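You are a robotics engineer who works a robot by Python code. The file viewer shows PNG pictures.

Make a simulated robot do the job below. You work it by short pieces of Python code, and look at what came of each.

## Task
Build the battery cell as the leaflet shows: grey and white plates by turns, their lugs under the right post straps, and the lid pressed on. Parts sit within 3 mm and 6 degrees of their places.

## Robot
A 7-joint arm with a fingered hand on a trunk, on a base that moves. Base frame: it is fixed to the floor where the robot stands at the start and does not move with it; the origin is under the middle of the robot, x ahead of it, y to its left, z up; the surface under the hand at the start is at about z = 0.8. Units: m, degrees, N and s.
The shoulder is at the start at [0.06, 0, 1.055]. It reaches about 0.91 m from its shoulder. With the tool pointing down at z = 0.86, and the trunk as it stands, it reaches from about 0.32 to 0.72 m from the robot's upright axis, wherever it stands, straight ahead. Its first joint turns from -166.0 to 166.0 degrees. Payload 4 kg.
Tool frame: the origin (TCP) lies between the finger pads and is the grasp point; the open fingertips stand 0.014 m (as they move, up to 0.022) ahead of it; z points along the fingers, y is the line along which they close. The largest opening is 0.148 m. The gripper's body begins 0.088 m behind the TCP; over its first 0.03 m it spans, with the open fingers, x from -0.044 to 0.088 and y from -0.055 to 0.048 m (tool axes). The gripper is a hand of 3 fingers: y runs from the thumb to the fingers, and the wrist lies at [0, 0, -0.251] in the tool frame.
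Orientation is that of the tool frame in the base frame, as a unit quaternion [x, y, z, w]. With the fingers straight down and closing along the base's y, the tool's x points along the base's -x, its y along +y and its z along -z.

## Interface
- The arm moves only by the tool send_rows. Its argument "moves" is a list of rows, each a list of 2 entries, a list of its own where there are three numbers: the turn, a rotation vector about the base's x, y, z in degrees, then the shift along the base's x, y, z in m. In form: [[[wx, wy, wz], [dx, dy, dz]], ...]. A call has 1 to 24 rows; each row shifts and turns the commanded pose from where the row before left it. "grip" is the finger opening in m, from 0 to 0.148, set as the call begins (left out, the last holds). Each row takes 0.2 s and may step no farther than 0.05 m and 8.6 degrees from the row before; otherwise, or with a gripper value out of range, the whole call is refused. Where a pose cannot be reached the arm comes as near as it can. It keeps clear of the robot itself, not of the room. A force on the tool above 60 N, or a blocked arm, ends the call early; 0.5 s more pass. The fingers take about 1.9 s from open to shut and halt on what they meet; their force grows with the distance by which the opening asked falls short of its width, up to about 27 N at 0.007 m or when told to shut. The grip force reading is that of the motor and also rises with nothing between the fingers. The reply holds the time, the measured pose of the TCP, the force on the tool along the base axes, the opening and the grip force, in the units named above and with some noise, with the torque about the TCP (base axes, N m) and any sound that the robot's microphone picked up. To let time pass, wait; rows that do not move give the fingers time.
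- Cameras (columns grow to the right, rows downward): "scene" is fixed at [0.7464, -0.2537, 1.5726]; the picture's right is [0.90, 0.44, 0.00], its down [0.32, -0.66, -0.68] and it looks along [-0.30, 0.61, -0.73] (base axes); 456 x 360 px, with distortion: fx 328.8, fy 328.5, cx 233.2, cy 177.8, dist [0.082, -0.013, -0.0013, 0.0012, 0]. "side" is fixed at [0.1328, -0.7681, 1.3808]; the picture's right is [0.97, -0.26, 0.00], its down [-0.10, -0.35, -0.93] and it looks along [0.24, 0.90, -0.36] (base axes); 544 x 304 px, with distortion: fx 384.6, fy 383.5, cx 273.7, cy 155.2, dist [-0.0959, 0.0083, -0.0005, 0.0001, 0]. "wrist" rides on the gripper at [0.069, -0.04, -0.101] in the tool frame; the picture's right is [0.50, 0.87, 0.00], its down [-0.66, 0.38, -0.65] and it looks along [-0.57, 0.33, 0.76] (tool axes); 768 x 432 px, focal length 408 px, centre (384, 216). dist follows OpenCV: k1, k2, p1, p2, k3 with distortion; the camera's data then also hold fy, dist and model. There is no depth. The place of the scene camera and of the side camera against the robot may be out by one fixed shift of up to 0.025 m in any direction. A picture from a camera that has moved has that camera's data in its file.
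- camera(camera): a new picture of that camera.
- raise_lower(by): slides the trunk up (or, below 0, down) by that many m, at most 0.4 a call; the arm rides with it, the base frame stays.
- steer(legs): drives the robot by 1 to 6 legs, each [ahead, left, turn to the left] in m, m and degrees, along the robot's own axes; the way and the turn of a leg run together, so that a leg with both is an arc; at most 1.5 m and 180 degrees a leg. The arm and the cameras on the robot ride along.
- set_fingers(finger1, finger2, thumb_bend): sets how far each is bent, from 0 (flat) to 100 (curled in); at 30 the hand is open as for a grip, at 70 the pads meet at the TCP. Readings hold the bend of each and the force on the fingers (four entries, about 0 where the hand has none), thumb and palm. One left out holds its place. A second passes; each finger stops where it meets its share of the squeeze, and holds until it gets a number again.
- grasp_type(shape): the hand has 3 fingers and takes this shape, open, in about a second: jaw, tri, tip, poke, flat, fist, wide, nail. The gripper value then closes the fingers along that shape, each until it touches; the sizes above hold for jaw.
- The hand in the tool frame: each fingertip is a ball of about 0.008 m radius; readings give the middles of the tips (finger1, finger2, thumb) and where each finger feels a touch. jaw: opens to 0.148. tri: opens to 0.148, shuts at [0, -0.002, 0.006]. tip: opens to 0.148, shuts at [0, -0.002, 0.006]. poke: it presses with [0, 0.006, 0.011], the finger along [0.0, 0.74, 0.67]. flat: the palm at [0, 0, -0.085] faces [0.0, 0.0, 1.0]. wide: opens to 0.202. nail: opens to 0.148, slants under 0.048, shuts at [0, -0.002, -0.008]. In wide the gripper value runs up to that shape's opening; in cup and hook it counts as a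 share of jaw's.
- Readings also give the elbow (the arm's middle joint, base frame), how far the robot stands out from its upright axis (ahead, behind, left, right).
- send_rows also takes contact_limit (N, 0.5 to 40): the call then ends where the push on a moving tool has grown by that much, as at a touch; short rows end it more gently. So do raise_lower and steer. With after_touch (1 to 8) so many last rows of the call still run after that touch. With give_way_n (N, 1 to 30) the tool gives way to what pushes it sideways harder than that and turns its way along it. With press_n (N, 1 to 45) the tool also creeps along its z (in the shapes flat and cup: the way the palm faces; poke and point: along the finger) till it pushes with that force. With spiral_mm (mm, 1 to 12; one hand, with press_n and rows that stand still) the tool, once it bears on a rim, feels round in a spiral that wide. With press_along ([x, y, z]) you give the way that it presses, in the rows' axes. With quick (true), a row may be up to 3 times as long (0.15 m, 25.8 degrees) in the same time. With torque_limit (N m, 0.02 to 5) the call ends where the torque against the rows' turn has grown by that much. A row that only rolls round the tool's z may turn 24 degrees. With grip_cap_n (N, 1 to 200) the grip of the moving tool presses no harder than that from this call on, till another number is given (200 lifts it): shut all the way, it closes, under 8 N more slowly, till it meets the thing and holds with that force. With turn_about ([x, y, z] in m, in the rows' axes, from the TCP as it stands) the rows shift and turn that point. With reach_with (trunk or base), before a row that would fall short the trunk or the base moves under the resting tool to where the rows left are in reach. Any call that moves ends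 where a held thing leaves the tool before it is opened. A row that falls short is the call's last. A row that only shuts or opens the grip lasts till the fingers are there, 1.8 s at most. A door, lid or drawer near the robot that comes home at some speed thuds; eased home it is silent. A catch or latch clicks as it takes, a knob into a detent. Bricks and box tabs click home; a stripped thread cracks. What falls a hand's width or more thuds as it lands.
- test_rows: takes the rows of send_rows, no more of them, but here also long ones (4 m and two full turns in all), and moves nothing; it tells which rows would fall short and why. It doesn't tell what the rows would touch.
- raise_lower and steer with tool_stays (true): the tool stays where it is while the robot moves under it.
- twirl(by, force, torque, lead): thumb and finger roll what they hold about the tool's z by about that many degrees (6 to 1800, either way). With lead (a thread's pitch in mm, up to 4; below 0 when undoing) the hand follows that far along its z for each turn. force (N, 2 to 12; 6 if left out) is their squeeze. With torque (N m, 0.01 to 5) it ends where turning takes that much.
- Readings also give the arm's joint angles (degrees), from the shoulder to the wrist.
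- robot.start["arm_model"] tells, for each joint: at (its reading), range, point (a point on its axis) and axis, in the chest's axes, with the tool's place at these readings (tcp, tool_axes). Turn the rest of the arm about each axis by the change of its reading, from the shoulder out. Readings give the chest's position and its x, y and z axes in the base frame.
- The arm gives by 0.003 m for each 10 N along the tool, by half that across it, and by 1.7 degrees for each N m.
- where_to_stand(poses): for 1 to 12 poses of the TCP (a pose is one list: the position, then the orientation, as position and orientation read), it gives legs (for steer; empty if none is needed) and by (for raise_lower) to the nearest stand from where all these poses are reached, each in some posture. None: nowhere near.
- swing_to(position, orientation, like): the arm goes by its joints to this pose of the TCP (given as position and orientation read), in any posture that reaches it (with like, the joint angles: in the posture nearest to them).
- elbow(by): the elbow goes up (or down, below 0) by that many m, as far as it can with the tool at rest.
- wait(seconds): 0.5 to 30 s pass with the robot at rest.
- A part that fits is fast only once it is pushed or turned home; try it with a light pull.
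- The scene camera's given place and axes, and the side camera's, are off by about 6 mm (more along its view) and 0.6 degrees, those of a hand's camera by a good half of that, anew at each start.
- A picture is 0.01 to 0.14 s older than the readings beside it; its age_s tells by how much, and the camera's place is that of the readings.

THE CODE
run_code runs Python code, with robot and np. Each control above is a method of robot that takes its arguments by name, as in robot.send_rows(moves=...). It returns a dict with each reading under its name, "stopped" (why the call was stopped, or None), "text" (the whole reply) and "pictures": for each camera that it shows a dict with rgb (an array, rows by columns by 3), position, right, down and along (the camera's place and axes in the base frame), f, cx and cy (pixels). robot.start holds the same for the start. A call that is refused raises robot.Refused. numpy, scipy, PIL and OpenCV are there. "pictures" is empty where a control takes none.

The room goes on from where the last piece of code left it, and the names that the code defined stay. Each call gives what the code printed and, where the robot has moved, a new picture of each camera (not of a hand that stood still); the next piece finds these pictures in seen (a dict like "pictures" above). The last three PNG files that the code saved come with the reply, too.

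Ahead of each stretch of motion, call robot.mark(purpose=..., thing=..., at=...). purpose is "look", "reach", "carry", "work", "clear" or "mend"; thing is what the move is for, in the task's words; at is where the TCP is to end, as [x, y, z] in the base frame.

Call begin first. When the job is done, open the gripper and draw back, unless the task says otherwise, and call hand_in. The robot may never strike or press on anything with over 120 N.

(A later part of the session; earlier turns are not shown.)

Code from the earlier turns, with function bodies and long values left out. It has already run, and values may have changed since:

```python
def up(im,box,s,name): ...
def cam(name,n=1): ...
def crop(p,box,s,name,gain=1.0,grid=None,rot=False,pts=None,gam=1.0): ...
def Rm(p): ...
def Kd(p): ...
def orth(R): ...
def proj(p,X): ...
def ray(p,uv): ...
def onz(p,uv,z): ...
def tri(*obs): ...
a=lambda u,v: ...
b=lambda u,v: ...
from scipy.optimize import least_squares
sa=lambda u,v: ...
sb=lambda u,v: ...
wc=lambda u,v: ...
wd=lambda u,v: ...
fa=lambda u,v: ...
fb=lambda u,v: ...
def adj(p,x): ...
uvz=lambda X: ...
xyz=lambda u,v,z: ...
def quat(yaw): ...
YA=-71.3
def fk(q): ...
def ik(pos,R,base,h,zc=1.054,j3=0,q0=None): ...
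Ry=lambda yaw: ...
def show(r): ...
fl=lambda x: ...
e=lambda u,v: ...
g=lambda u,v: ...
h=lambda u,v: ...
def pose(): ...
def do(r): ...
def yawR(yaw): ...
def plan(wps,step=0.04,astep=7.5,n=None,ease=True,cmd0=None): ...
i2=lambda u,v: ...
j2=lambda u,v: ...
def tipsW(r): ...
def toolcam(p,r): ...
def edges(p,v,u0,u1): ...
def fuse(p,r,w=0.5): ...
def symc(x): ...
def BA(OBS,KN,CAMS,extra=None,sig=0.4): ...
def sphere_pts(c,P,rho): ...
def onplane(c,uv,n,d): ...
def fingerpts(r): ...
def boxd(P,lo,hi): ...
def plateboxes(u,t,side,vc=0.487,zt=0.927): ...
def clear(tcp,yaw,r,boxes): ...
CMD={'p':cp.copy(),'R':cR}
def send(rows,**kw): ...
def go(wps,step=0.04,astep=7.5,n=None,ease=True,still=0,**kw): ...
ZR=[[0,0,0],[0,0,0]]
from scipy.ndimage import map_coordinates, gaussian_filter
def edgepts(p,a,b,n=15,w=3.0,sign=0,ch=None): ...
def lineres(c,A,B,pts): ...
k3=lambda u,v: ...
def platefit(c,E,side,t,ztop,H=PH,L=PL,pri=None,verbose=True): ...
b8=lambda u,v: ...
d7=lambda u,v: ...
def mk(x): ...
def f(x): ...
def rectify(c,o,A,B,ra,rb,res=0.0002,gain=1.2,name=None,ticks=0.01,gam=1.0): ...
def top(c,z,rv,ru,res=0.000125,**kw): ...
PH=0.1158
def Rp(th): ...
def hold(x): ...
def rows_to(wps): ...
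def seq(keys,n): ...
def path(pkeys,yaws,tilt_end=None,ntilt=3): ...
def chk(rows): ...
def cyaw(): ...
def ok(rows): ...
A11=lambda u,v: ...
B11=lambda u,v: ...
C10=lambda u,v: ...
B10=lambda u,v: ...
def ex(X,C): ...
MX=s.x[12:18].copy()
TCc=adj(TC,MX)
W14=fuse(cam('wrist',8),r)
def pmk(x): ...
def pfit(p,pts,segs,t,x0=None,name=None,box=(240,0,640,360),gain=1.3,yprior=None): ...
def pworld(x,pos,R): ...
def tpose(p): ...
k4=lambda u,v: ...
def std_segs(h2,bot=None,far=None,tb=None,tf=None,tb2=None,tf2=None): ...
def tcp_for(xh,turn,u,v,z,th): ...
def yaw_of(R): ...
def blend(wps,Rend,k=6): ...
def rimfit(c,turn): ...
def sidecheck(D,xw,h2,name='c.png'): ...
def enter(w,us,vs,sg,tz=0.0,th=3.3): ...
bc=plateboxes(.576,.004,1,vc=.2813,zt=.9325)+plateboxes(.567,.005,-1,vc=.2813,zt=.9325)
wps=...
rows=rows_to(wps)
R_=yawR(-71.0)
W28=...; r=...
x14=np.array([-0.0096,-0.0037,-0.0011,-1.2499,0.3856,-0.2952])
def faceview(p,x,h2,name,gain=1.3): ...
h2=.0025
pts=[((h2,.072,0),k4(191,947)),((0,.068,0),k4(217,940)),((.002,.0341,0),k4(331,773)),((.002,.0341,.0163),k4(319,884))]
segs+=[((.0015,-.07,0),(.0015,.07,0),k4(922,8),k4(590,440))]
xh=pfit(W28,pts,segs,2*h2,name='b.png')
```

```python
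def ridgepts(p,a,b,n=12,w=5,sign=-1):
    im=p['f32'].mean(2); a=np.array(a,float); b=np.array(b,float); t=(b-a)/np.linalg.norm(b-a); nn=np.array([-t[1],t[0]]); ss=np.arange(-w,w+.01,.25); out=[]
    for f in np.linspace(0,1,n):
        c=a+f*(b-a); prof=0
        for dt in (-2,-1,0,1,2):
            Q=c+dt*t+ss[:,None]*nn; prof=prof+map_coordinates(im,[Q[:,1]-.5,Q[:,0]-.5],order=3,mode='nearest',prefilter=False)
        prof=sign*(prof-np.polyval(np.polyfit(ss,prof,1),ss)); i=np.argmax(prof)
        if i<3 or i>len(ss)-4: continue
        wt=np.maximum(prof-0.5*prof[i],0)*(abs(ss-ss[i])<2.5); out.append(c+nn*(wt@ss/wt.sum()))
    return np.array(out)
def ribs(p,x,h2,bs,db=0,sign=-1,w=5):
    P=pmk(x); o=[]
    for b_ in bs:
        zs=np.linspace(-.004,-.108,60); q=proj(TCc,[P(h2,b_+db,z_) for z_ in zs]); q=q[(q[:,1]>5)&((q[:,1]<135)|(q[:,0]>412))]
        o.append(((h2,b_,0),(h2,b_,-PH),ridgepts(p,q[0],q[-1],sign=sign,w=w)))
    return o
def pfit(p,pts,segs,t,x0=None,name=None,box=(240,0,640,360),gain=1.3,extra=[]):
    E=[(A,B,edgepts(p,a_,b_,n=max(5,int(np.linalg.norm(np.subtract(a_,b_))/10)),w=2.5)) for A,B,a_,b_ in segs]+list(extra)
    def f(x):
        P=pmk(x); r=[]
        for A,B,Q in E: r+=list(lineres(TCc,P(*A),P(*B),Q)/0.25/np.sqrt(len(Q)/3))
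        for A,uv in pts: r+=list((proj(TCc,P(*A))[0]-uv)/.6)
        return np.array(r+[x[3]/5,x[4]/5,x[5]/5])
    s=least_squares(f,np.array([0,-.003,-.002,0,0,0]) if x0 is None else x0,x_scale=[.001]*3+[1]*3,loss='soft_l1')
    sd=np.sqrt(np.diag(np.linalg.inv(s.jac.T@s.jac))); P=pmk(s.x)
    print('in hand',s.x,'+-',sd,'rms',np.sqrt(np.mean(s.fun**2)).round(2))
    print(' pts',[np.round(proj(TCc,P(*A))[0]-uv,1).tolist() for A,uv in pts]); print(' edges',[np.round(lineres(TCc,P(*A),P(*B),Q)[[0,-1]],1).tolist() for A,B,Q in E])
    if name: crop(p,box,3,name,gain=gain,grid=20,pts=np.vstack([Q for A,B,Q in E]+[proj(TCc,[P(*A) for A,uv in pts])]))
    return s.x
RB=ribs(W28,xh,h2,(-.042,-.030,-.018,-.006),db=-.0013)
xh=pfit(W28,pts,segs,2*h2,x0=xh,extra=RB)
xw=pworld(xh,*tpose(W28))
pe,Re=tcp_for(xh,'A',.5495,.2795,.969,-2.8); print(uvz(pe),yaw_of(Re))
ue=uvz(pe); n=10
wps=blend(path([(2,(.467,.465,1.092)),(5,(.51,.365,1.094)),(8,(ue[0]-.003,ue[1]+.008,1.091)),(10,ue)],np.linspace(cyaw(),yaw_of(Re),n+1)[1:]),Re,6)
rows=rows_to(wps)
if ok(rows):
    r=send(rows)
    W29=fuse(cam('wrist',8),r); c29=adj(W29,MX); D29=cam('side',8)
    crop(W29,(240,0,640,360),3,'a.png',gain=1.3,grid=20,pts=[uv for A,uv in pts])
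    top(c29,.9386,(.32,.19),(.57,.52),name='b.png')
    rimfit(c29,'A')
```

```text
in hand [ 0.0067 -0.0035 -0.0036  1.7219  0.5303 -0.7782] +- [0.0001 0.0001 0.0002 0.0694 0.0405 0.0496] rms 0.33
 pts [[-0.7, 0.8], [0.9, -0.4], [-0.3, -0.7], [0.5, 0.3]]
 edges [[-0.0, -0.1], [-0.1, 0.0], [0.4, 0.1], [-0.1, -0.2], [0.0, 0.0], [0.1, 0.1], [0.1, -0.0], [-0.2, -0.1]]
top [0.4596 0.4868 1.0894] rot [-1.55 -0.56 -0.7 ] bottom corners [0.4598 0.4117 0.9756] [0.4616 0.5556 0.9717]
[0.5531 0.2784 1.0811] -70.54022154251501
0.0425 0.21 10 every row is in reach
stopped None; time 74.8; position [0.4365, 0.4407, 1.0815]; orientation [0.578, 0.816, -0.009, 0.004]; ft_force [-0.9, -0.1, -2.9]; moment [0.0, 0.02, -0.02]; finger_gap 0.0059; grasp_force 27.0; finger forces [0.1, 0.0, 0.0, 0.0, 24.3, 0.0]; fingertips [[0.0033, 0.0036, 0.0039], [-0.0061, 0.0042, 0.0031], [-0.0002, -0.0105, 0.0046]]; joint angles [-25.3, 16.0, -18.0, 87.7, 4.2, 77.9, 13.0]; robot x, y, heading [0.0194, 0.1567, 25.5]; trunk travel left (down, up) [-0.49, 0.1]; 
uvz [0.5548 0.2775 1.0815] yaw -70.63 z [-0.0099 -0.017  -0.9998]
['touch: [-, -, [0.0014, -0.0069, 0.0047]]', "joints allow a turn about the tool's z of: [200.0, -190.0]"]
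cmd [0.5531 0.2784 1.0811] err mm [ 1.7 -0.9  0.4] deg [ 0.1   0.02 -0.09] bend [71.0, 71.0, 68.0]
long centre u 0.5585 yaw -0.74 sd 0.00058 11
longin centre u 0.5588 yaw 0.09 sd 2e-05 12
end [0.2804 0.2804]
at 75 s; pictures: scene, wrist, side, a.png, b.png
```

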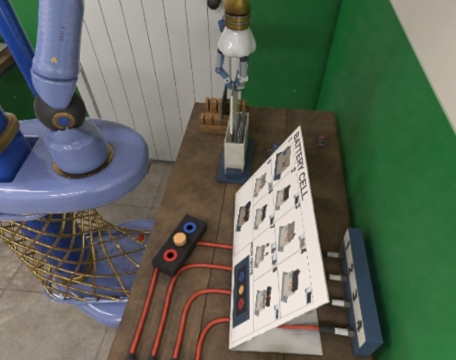

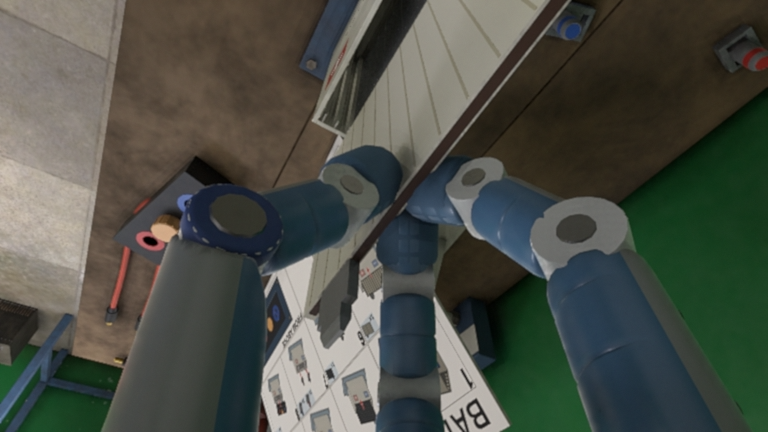

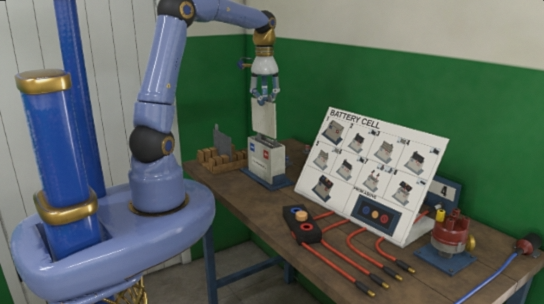

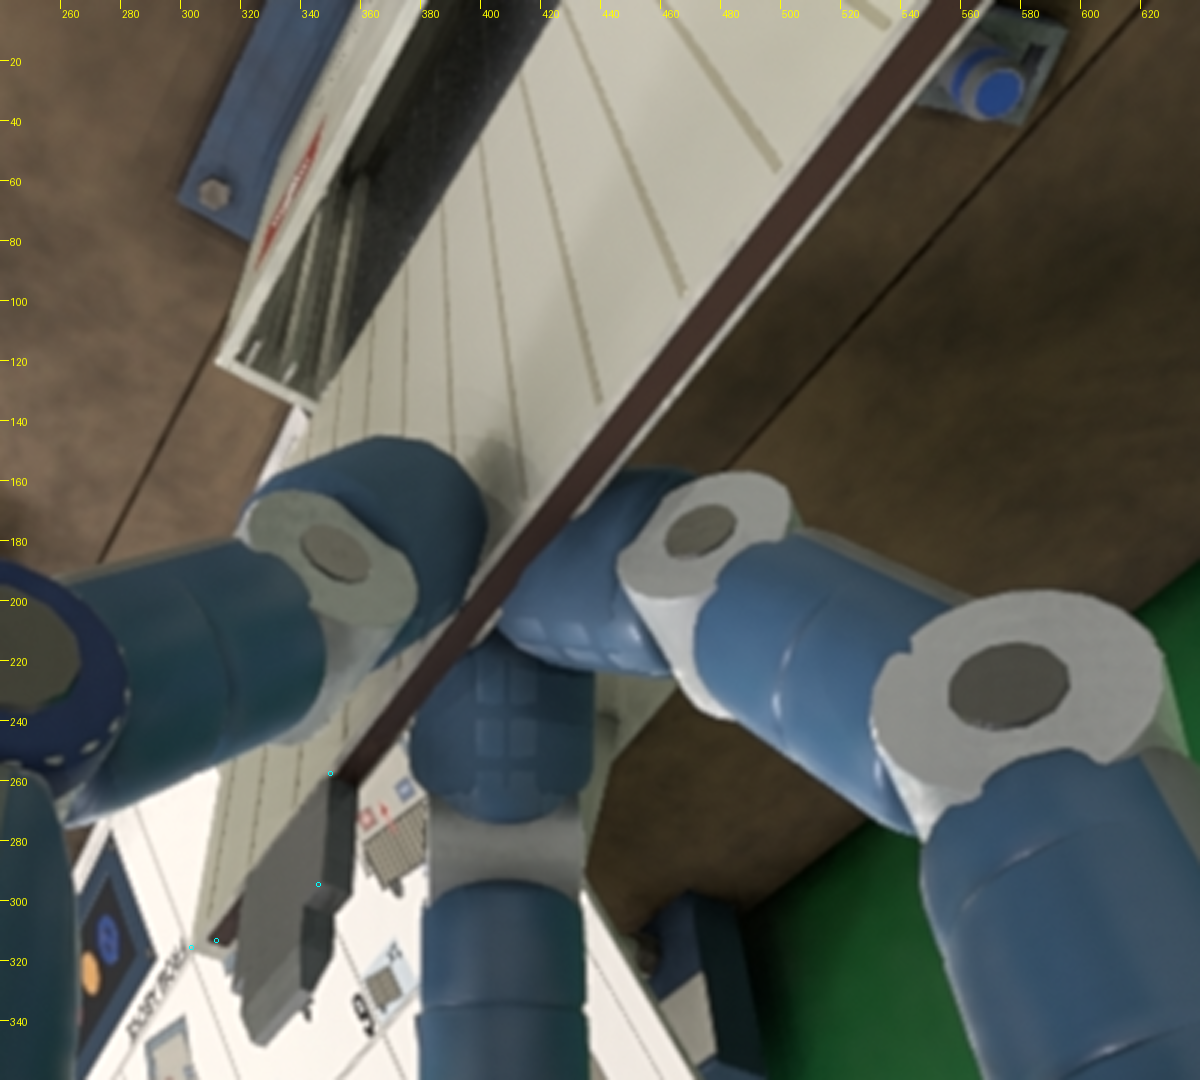

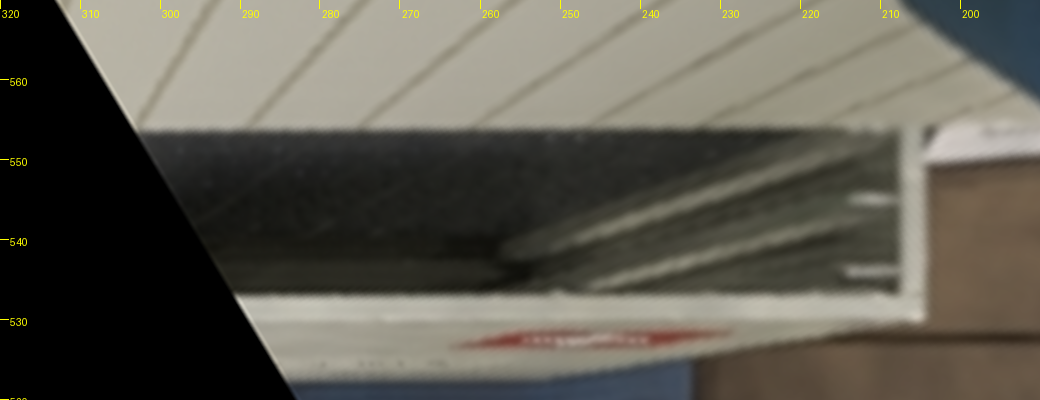

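```python
pts=[((h2,.072,0),k4(191,949)),((0,.068,0),k4(217,942)),((.002,.0341,0),k4(331,775)),((.002,.0341,.0163),k4(319,886))]
RB=ribs(W29,xh,h2,(-.042,-.030,-.018,-.006))
xh=pfit(W29,pts,segs,2*h2,x0=xh,extra=RB)
xw=pworld(xh,*tpose(W29))
w=hold(xw); us=.5587-.009; vs=.2804; tz=.05
bu=xw[0]-PH*np.radians(xw[4]); print('bottom u',bu)
if abs(bu-us)<.003 and abs(xw[3]+3)<1:
    r=send(rows_to(enter(w,us,vs,-1,tz)),contact_limit=3)
    W30=fuse(cam('wrist',8),r); c30=adj(W30,MX); S30=cam('scene',8)
    crop(W30,(240,0,640,360),3,'a.png',gain=1.3,grid=20,pts=[uv for A,uv in pts])
    crop(S30,(205,50,285,160),10,'b.png',gain=1.3,grid=10)
    top(c30,.9386,(.32,.19),(.57,.52),name='c.png')
```

```text
in hand [ 0.0068 -0.0034 -0.0037  2.035   0.4631 -0.8566] +- [0.0001 0.0001 0.0002 0.0686 0.0431 0.0505] rms 0.5
 pts [[-0.8, 1.0], [0.9, -0.2], [-0.0, -0.9], [0.9, 0.0]]
 edges [[-0.1, 1.7], [0.1, 0.2], [0.2, 0.2], [-0.3, -0.0], [0.0, 0.1], [-0.0, -0.0], [0.1, -0.1], [-0.2, -0.2]]
top [0.5506 0.2842 1.0849] rot [-2.93  0.08 -0.18] bottom corners [0.5502 0.2064 0.9729] [0.5507 0.3502 0.9655]
bottom u 0.5504642657482968
stopped None; time 77.4; position [0.4338, 0.4397, 1.0375]; orientation [0.579, 0.815, -0.001, -0.009]; ft_force [-0.1, 0.3, -2.8]; moment [-0.03, -0.05, 0.02]; finger_gap 0.0059; grasp_force 26.8; finger forces [0.0, 0.0, 0.1, 0.1, 24.3, 0.0]; fingertips [[0.0033, 0.0036, 0.0039], [-0.0061, 0.0042, 0.0031], [-0.0002, -0.0105, 0.0046]]; joint angles [-24.2, 16.7, -17.4, 94.5, 6.2, 70.1, 11.3]; robot x, y, heading [0.0194, 0.1567, 25.5]; trunk travel left (down, up) [-0.49, 0.1]; 
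uvz [0.5519 0.2774 1.0375] yaw -70.78 z [-0.0122  0.0134 -0.9998]
['touch: [-, -, [-0.0003, -0.0059, 0.0047]]', "joints allow a turn about the tool's z of: [210.0, -190.0]"]
cmd [0.5522 0.2769 1.0369] err mm [-0.3  0.5  0.6] deg [ 0.01  0.24 -0.48] bend [71.0, 71.0, 68.0]
at 77 s; pictures: scene, wrist, side, a.png, b.png, c.png
```

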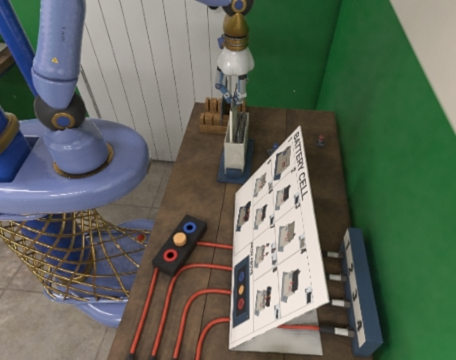

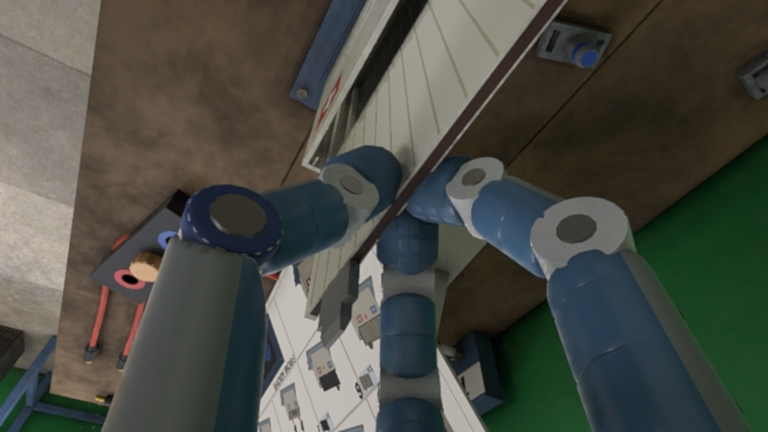

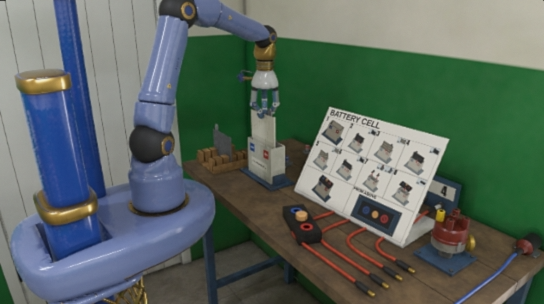

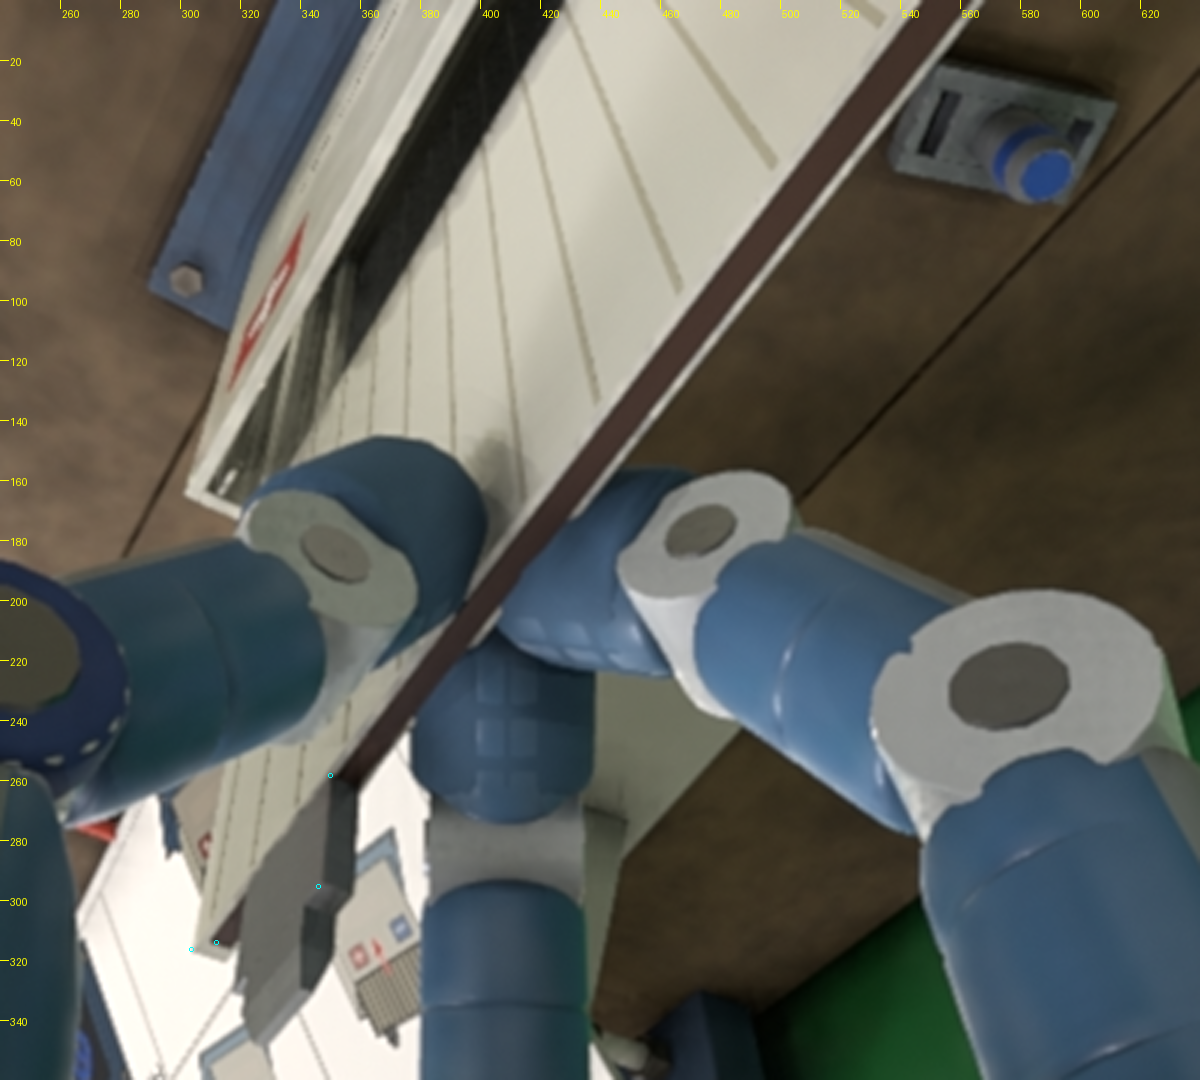

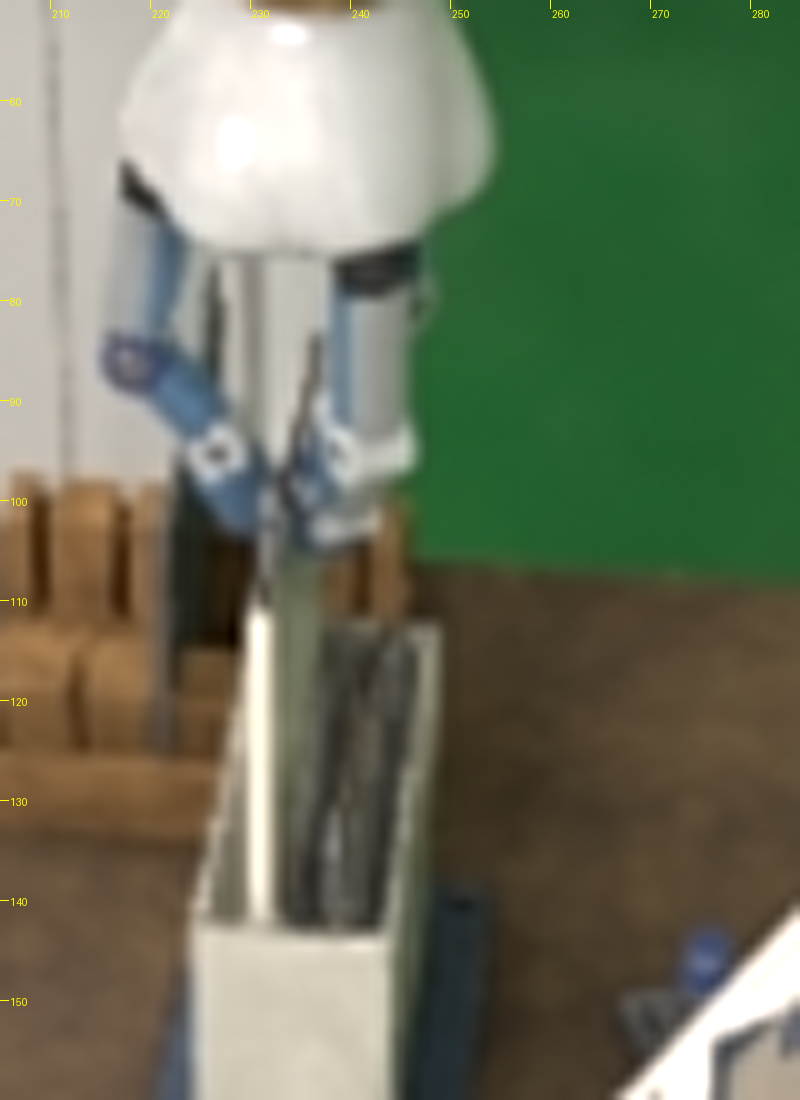

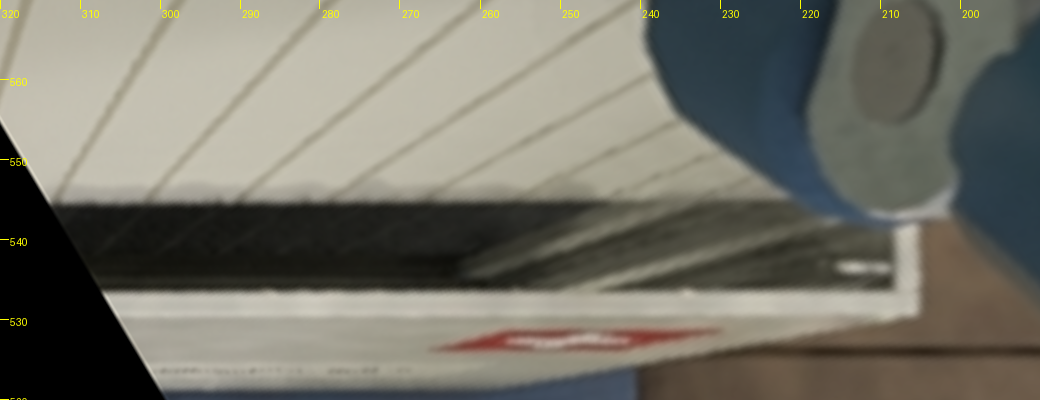

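```python
bc+=plateboxes(.558,.004,1,vc=.2813,zt=.9325)
zr=min([zz for zz in np.arange(.955,.967,.001) if clear((.552,.2745,zz),YA,.0215,bc).min()>0.3]); print(zr)
zb=zr-.1121
wps=[w(us,vs,.918,-.3,0,tz),w(us,vs,.905,0,0,tz),w(us,vs,.885,0,0,tz),w(us,vs,.868,0,0,tz),w(us,vs,zb+.008,0,0,tz),w(us,vs,zb,0,0,tz)]
print(uvz(wps[-1][0]))
r=send(rows_to(wps),contact_limit=4)
if not r['stopped']:
    robot.mark(purpose='clear',thing='white plate',at=fl(CMD['p']))
    r=send([ZR],grip=0.028)
W31=fuse(cam('wrist',8),r); c31=adj(W31,MX)
crop(W31,(140,0,740,432),2,'a.png',gain=1.4,grid=20,gam=.8)
top(c31,.932,(.37,.19),(.60,.515),name='b.png',gain=1.3)
```

```text
0.961
[0.5522 0.2748 0.9607]
stopped None; time 80.8; position [0.4348, 0.4378, 0.9607]; orientation [0.579, 0.815, 0.006, -0.016]; ft_force [-0.6, 0.3, -3.2]; moment [-0.02, -0.03, -0.05]; finger_gap 0.0059; grasp_force 27.3; finger forces [0.0, 0.0, 0.0, 0.1, 24.3, 0.0]; fingertips [[0.0033, 0.0036, 0.0039], [-0.0061, 0.0042, 0.0031], [-0.0002, -0.0105, 0.0046]]; joint angles [-24.2, 21.2, -18.5, 102.8, 10.1, 57.4, 7.3]; robot x, y, heading [0.0194, 0.1567, 25.5]; trunk travel left (down, up) [-0.49, 0.1]; 
uvz [0.5522 0.2753 0.9607] yaw -70.77 z [-0.009   0.033  -0.9994]
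['touch: [-, -, [0.0, -0.0054, 0.0044]]', "joints allow a turn about the tool's z of: [210.0, -240.0]"]
cmd [0.5522 0.2748 0.9607] err mm [ 0.   0.5 -0. ] deg [ 0.04  0.07 -0.49] bend [71.0, 71.0, 68.0]
stopped None; time 82.3; position [0.4348, 0.438, 0.9605]; orientation [0.579, 0.815, 0.006, -0.016]; ft_force [0.4, -0.7, 0.2]; moment [0.0, -0.04, -0.02]; finger_gap 0.0277; grasp_force 0.0; finger forces [0.0, 0.0, 0.0, 0.0, 0.0, 0.0]; fingertips [[0.0182, 0.0113, 0.0064], [-0.0186, 0.0106, 0.0064], [0.0006, -0.0217, 0.006]]; joint angles [-24.2, 21.3, -18.5, 102.8, 10.2, 57.4, 7.3]; robot x, y, heading [0.0194, 0.1567, 25.5]; trunk travel left (down, up) [-0.49, 0.1]; 
uvz [0.5523 0.2755 0.9605] yaw -70.77 z [-0.009   0.033  -0.9994]
['mean force: [-0.06, 0.05, -0.9]', "joints allow a turn about the tool's z of: [210.0, -240.0]"]
cmd [0.5522 0.2748 0.9607] err mm [ 0.1  0.7 -0.2] deg [ 0.04  0.07 -0.49] bend [63.0, 63.0, 62.0]
at 82 s; pictures: scene, wrist, side, a.png, b.png
```

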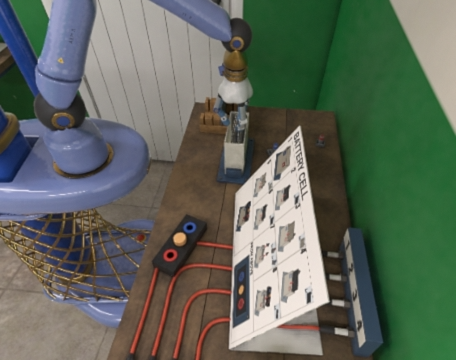

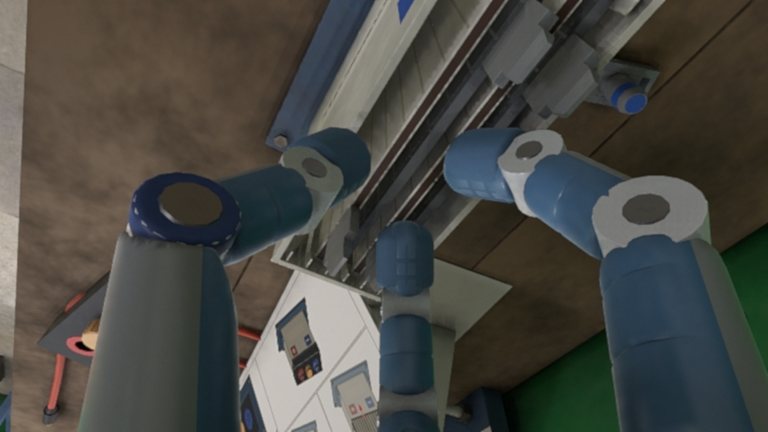

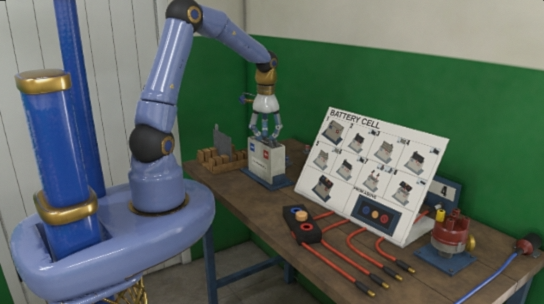

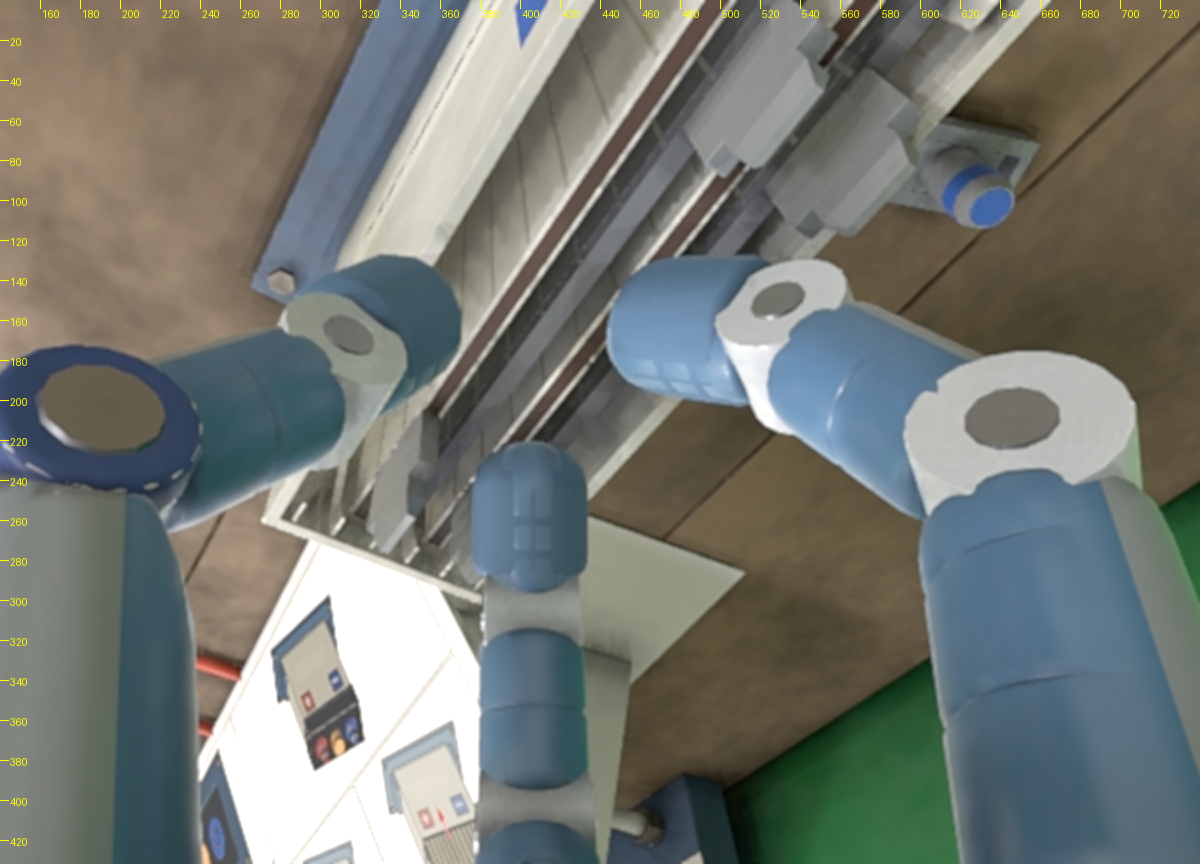

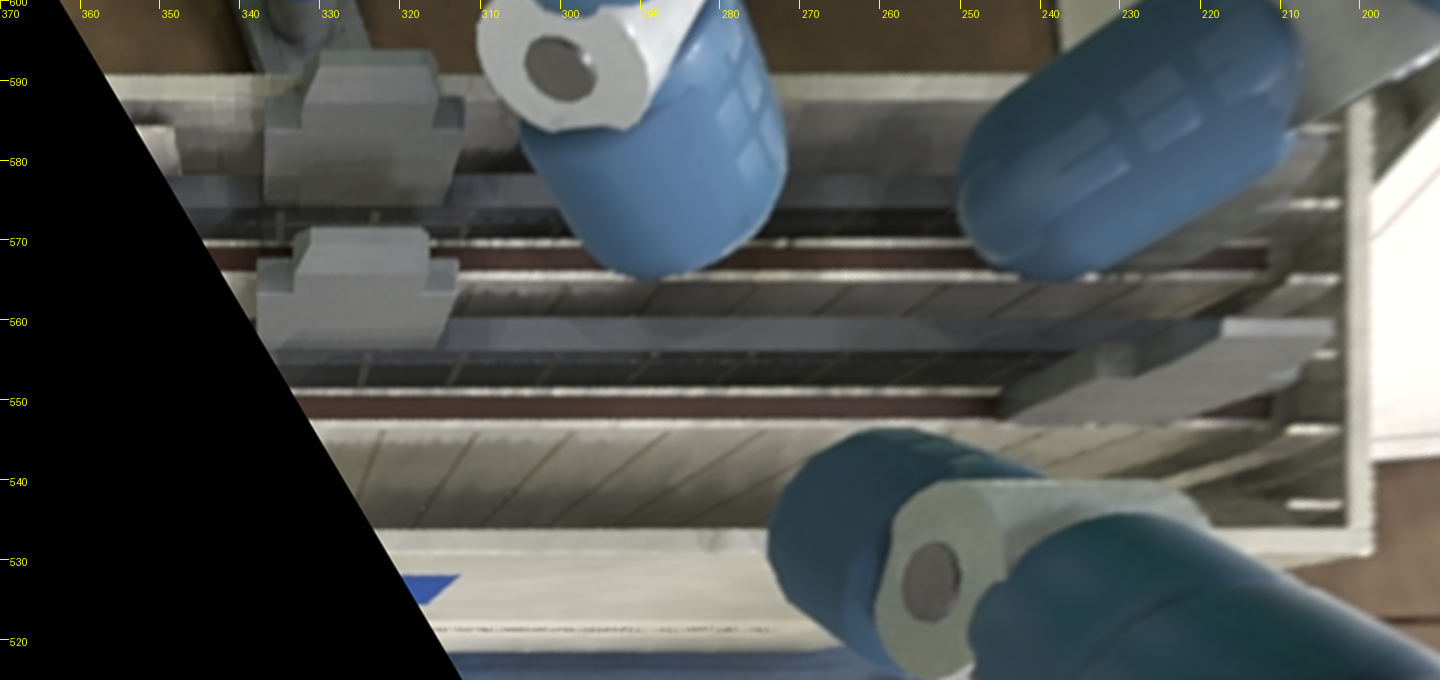

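```python
robot.mark(purpose='reach',thing='grey plate',at=fl(xyz(.494,.4885,.923)))
wps=path([(2,(.552,.275,.988)),(4,(.54,.325,.996)),(7,(.505,.45,.992)),(9,(.4955,.486,.978)),(11,(.4945,.4885,.950))],np.r_[np.linspace(cyaw(),-71.0,4)[1:],np.full(8,-71.0)],ntilt=3)
rows=rows_to(wps)
if ok(rows):
    r=send(rows)
    W32=fuse(cam('wrist',8),r); c32=adj(W32,MX)
    top(c32,.9265,(.57,.40),(.52,.46),name='b.png',gain=1.3)
```

```text
0.0498 0.68 11 every row is in reach
stopped None; time 85.0; position [0.3118, 0.6208, 0.9497]; orientation [0.582, 0.813, -0.001, -0.002]; ft_force [0.2, 0.0, -0.5]; moment [-0.01, -0.03, -0.04]; finger_gap 0.0284; grasp_force 0.0; finger forces [0.0, 0.0, 0.1, 0.1, 0.0, 0.0]; fingertips [[0.0192, 0.0108, 0.006], [-0.0186, 0.0106, 0.0064], [0.0006, -0.0217, 0.006]]; joint angles [-45.9, 30.7, -13.2, 89.3, 7.8, 61.0, 37.2]; robot x, y, heading [0.0194, 0.1567, 25.5]; trunk travel left (down, up) [-0.49, 0.1]; 
uvz [0.4944 0.4881 0.9497] yaw -71.2 z [-0.004   0.0021 -1.    ]
["joints allow a turn about the tool's z of: [170.0, -260.0]"]
cmd [0.4945 0.4885 0.95  ] err mm [-0.1 -0.4 -0.3] deg [ 0.12  0.23 -0.2 ] bend [62.0, 63.0, 62.0]
at 85 s; pictures: scene, wrist, side, b.png
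```

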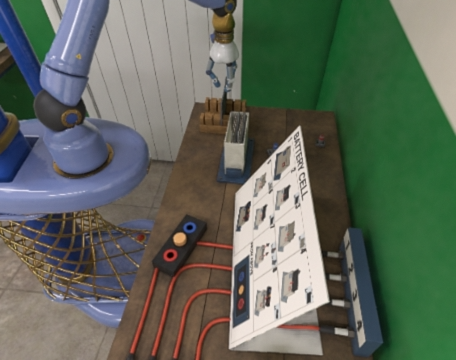

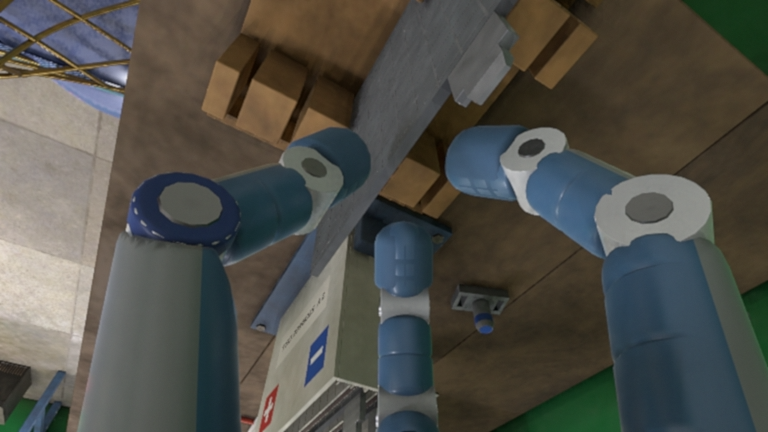

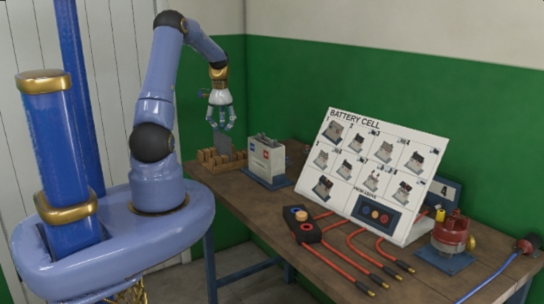

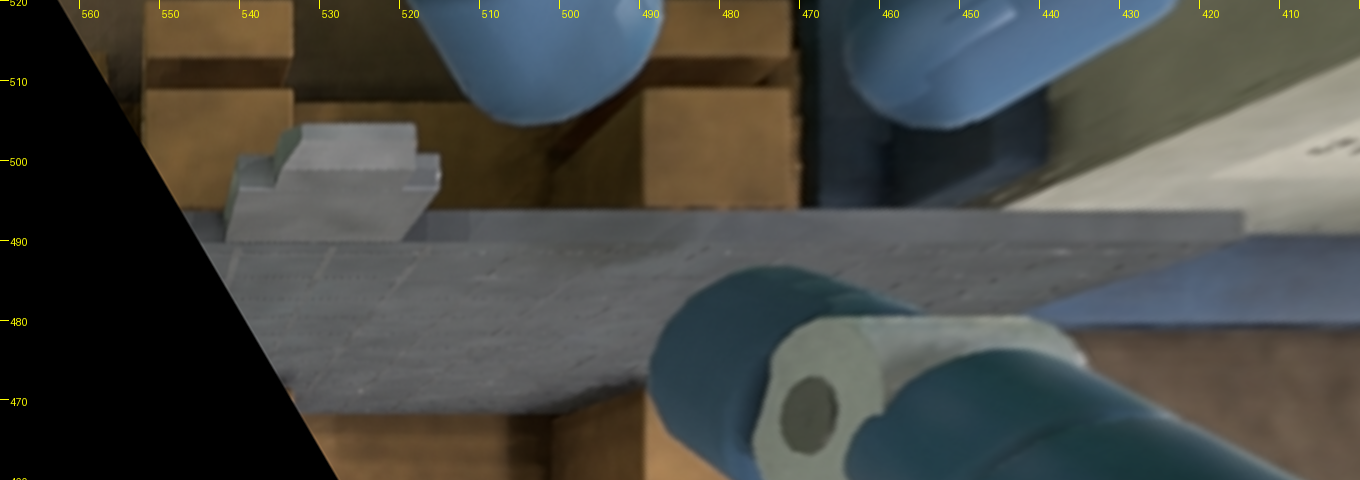

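```python
R_=yawR(-71.0)
r=send(rows_to([(xyz(.4948,.4885,.941),R_),(xyz(.4948,.4885,.932),R_),(xyz(.4943,.4885,.927),R_),(xyz(.4935,.4885,.9232),R_)]),contact_limit=3)
if not r['stopped']:
    r=send([ZR],grip=0.0)
    if 0.003<r['finger_gap']<0.008:
        robot.mark(purpose='carry',thing='grey plate',at=fl(xyz(.5435,.283,.957)))
        dz=([0] if r['grasp_force']<24 else [])+[0.003,0.010,0.018,0.028,0.036,0.034,0.023,0.009]
        r=send([[[0,0,0],[0,0,d]] for d in dz])
        W33=fuse(cam('wrist',8),r); crop(W33,(240,0,640,360),3,'a.png',gain=1.5,grid=20)
```

```text
stopped None; time 86.4; position [0.3107, 0.6204, 0.9228]; orientation [0.582, 0.813, -0.001, -0.001]; ft_force [0.9, -0.5, 0.4]; moment [-0.01, -0.02, -0.01]; finger_gap 0.0284; grasp_force 0.0; finger forces [0.0, 0.1, 0.0, 0.0, 0.0, 0.0]; fingertips [[0.0192, 0.0108, 0.006], [-0.0186, 0.0106, 0.0064], [0.0006, -0.0217, 0.006]]; joint angles [-45.7, 32.5, -12.7, 91.3, 8.3, 57.1, 36.9]; robot x, y, heading [0.0194, 0.1567, 25.5]; trunk travel left (down, up) [-0.49, 0.1]; 
uvz [0.4932 0.488  0.9228] yaw -71.2 z [-0.0028  0.0005 -1.    ]
["joints allow a turn about the tool's z of: [170.0, -260.0]"]
cmd [0.4935 0.4885 0.9232] err mm [-0.3 -0.5 -0.4] deg [ 0.03  0.16 -0.2 ] bend [62.0, 63.0, 62.0]
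stopped None; time 87.7; position [0.3107, 0.6206, 0.9229]; orientation [0.582, 0.813, -0.001, -0.001]; ft_force [0.5, 0.0, 0.6]; moment [0.01, 0.03, -0.01]; finger_gap 0.0069; grasp_force 9.0; finger forces [0.9, 0.0, 0.0, 0.0, 1.0, 0.0]; fingertips [[0.0067, 0.0042, 0.0057], [-0.0113, 0.0064, 0.0053], [0.0003, -0.013, 0.0059]]; joint angles [-45.7, 32.5, -12.7, 91.3, 8.3, 57.1, 36.9]; robot x, y, heading [0.0194, 0.1567, 25.5]; trunk travel left (down, up) [-0.49, 0.1]; 
uvz [0.4933 0.4882 0.9229] yaw -71.2 z [-0.0028  0.0005 -1.    ]
['mean force: [0.14, 0.14, 0.23]', 'touch: [[0.0076, -0.0014, 0.0054], -, [-0.0005, -0.0058, 0.0063]]', "joints allow a turn about the tool's z of: [170.0, -260.0]"]
cmd [0.4935 0.4885 0.9232] err mm [-0.2 -0.3 -0.3] deg [ 0.03  0.16 -0.2 ] bend [69.0, 68.0, 68.0]
stopped None; time 90.0; position [0.3114, 0.6218, 1.0847]; orientation [0.582, 0.813, -0.001, -0.001]; ft_force [0.3, 0.4, -3.1]; moment [-0.02, -0.02, -0.03]; finger_gap 0.0064; grasp_force 26.9; finger forces [0.1, 0.0, 0.0, 0.0, 24.1, 0.1]; fingertips [[0.0031, 0.0043, 0.0035], [-0.0058, 0.0041, 0.0027], [0.0002, -0.0096, 0.0051]]; joint angles [-45.3, 25.3, -13.0, 73.3, 5.7, 82.1, 39.2]; robot x, y, heading [0.0194, 0.1567, 25.5]; trunk travel left (down, up) [-0.49, 0.1]; 
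uvz [0.4943 0.4891 1.0847] yaw -71.2 z [-0.0028  0.0005 -1.    ]
['touch: [-, -, [-0.0003, -0.0048, 0.0049]]', "joints allow a turn about the tool's z of: [160.0, -230.0]"]
cmd [0.4935 0.4885 1.0842] err mm [0.8 0.6 0.5] deg [ 0.03  0.16 -0.2 ] bend [72.0, 71.0, 68.0]
at 90 s; pictures: scene, wrist, side, a.png
```

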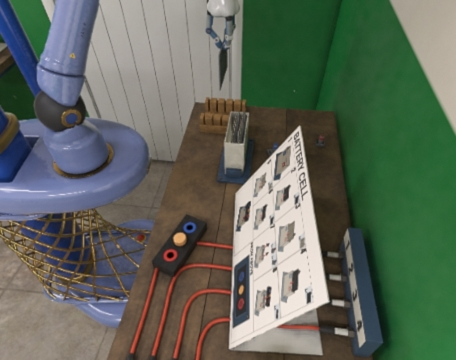

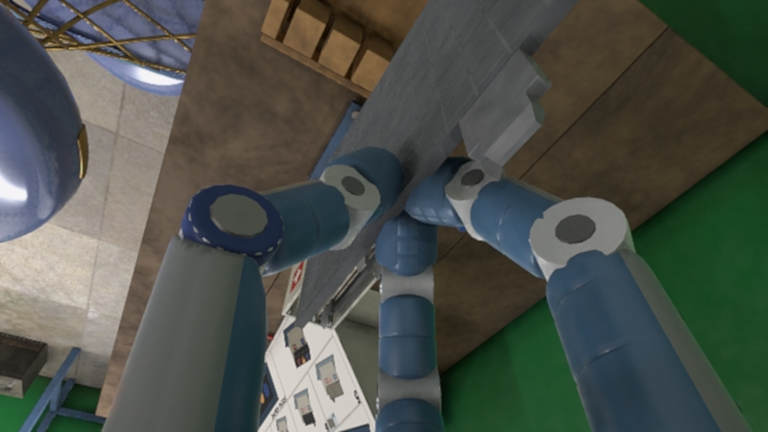

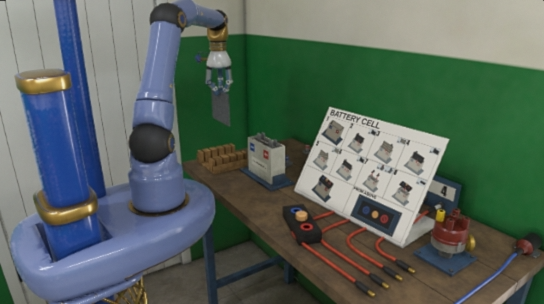

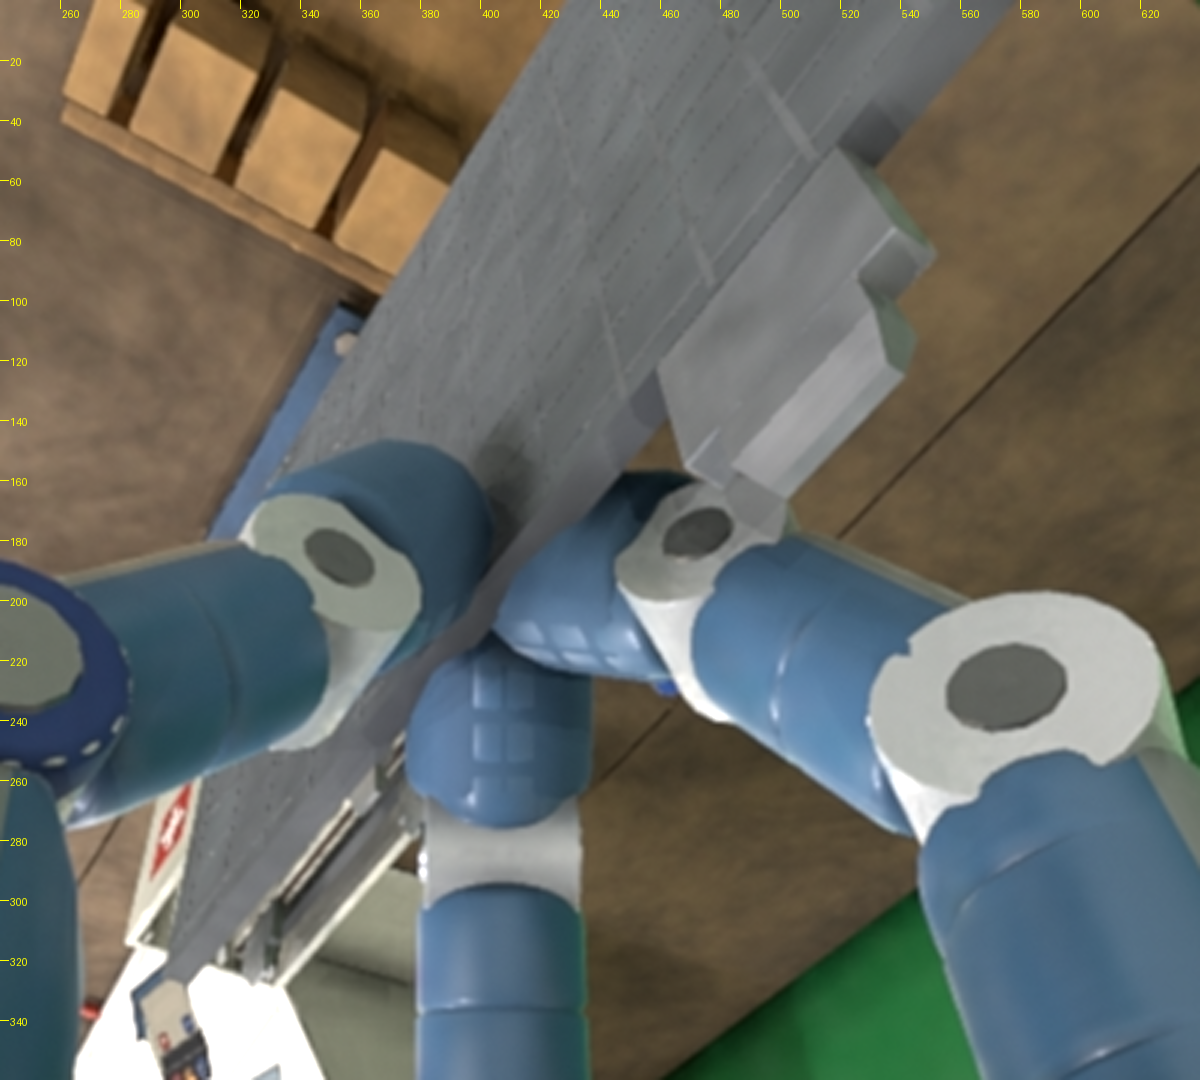

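```python
h2=.00205
pts=[((h2,-.0557,0),k4(835,147)),((h2,-.0341,0),k4(657,368)),((h2,-.0557,.0163),k4(897,227)),((-h2,-.0557,.0163),k4(936,255)),((h2,-.0341,.0163),k4(685,466)),((h2,.072,0),k4(164,974))]
segs=std_segs(h2,bot=(k4(562,8),k4(295,445)),far=(k4(202,785),k4(183,885)),tf=(k4(1003,8),k4(888,152)),tf2=(k4(665,425),k4(632,466)))
xh=pfit(W33,pts,segs,2*h2,name='c.png')
xw=pworld(xh,*tpose(W33))
pe,Re=tcp_for(xh,'A',.5405,.2825,.969,2.9); print(uvz(pe),yaw_of(Re))
ue=uvz(pe); n=10
wps=blend(path([(2,(.497,.472,1.092)),(5,(.52,.372,1.094)),(8,(ue[0]-.002,ue[1]+.008,1.091)),(10,ue)],np.linspace(cyaw(),yaw_of(Re),n+1)[1:]),Re,6)
rows=rows_to(wps)
if ok(rows):
    r=send(rows)
    W34=fuse(cam('wrist',8),r); c34=adj(W34,MX); D34=cam('side',8)
    crop(W34,(240,0,640,360),3,'a.png',gain=1.4,grid=20,pts=[uv for A,uv in pts])
    top(c34,.9386,(.32,.19),(.57,.52),name='b.png')
    rimfit(c34,'A')
```

```text
in hand [-0.0031 -0.0031 -0.0035  0.4007  0.1763 -1.4045] +- [0.0002 0.0002 0.0005 0.2479 0.0852 0.0993] rms 0.74
 pts [[-0.6, -0.9], [-0.2, -1.4], [-1.1, 0.1], [0.6, 1.2], [0.2, -0.3], [-0.3, 0.7]]
 edges [[0.1, -0.3], [0.0, -0.4], [0.0, 0.1], [0.0, -0.1]]
top [0.4911 0.4859 1.0882] rot [-0.23 -0.02 -1.33] bottom corners [0.4894 0.4134 0.9727] [0.4928 0.5574 0.9721]
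[0.5435 0.28   1.0813] -69.88800523085023
0.0396 0.56 10 every row is in reach
stopped None; time 92.3; position [0.4248, 0.439, 1.0825]; orientation [0.575, 0.818, 0.015, -0.025]; ft_force [0.4, -0.9, -3.0]; moment [-0.01, -0.02, 0.01]; finger_gap 0.0064; grasp_force 27.0; finger forces [0.0, 0.0, 0.0, 0.1, 24.0, 0.0]; fingertips [[0.0031, 0.0043, 0.0035], [-0.0058, 0.0041, 0.0027], [0.0002, -0.0096, 0.0051]]; joint angles [-25.4, 13.2, -19.3, 91.5, 7.8, 75.7, 10.2]; robot x, y, heading [0.0194, 0.1567, 25.5]; trunk travel left (down, up) [-0.49, 0.1]; 
uvz [0.5431 0.2796 1.0825] yaw -70.2 z [-0.0053  0.058  -0.9983]
['touch: [-, -, [0.0006, -0.0054, 0.0049]]', "joints allow a turn about the tool's z of: [170.0, -190.0]"]
cmd [0.5435 0.28   1.0813] err mm [-0.4 -0.4  1.2] deg [ 0.03  0.14 -0.31] bend [72.0, 71.0, 68.0]
long centre u 0.5586 yaw -1.05 sd 0.00069 11
longin centre u 0.5589 yaw -0.07 sd 0.0001 12
end [0.2809 0.2811 0.2809 0.2809 0.2809]
at 92 s; pictures: scene, wrist, side, c.png, a.png, b.png
```

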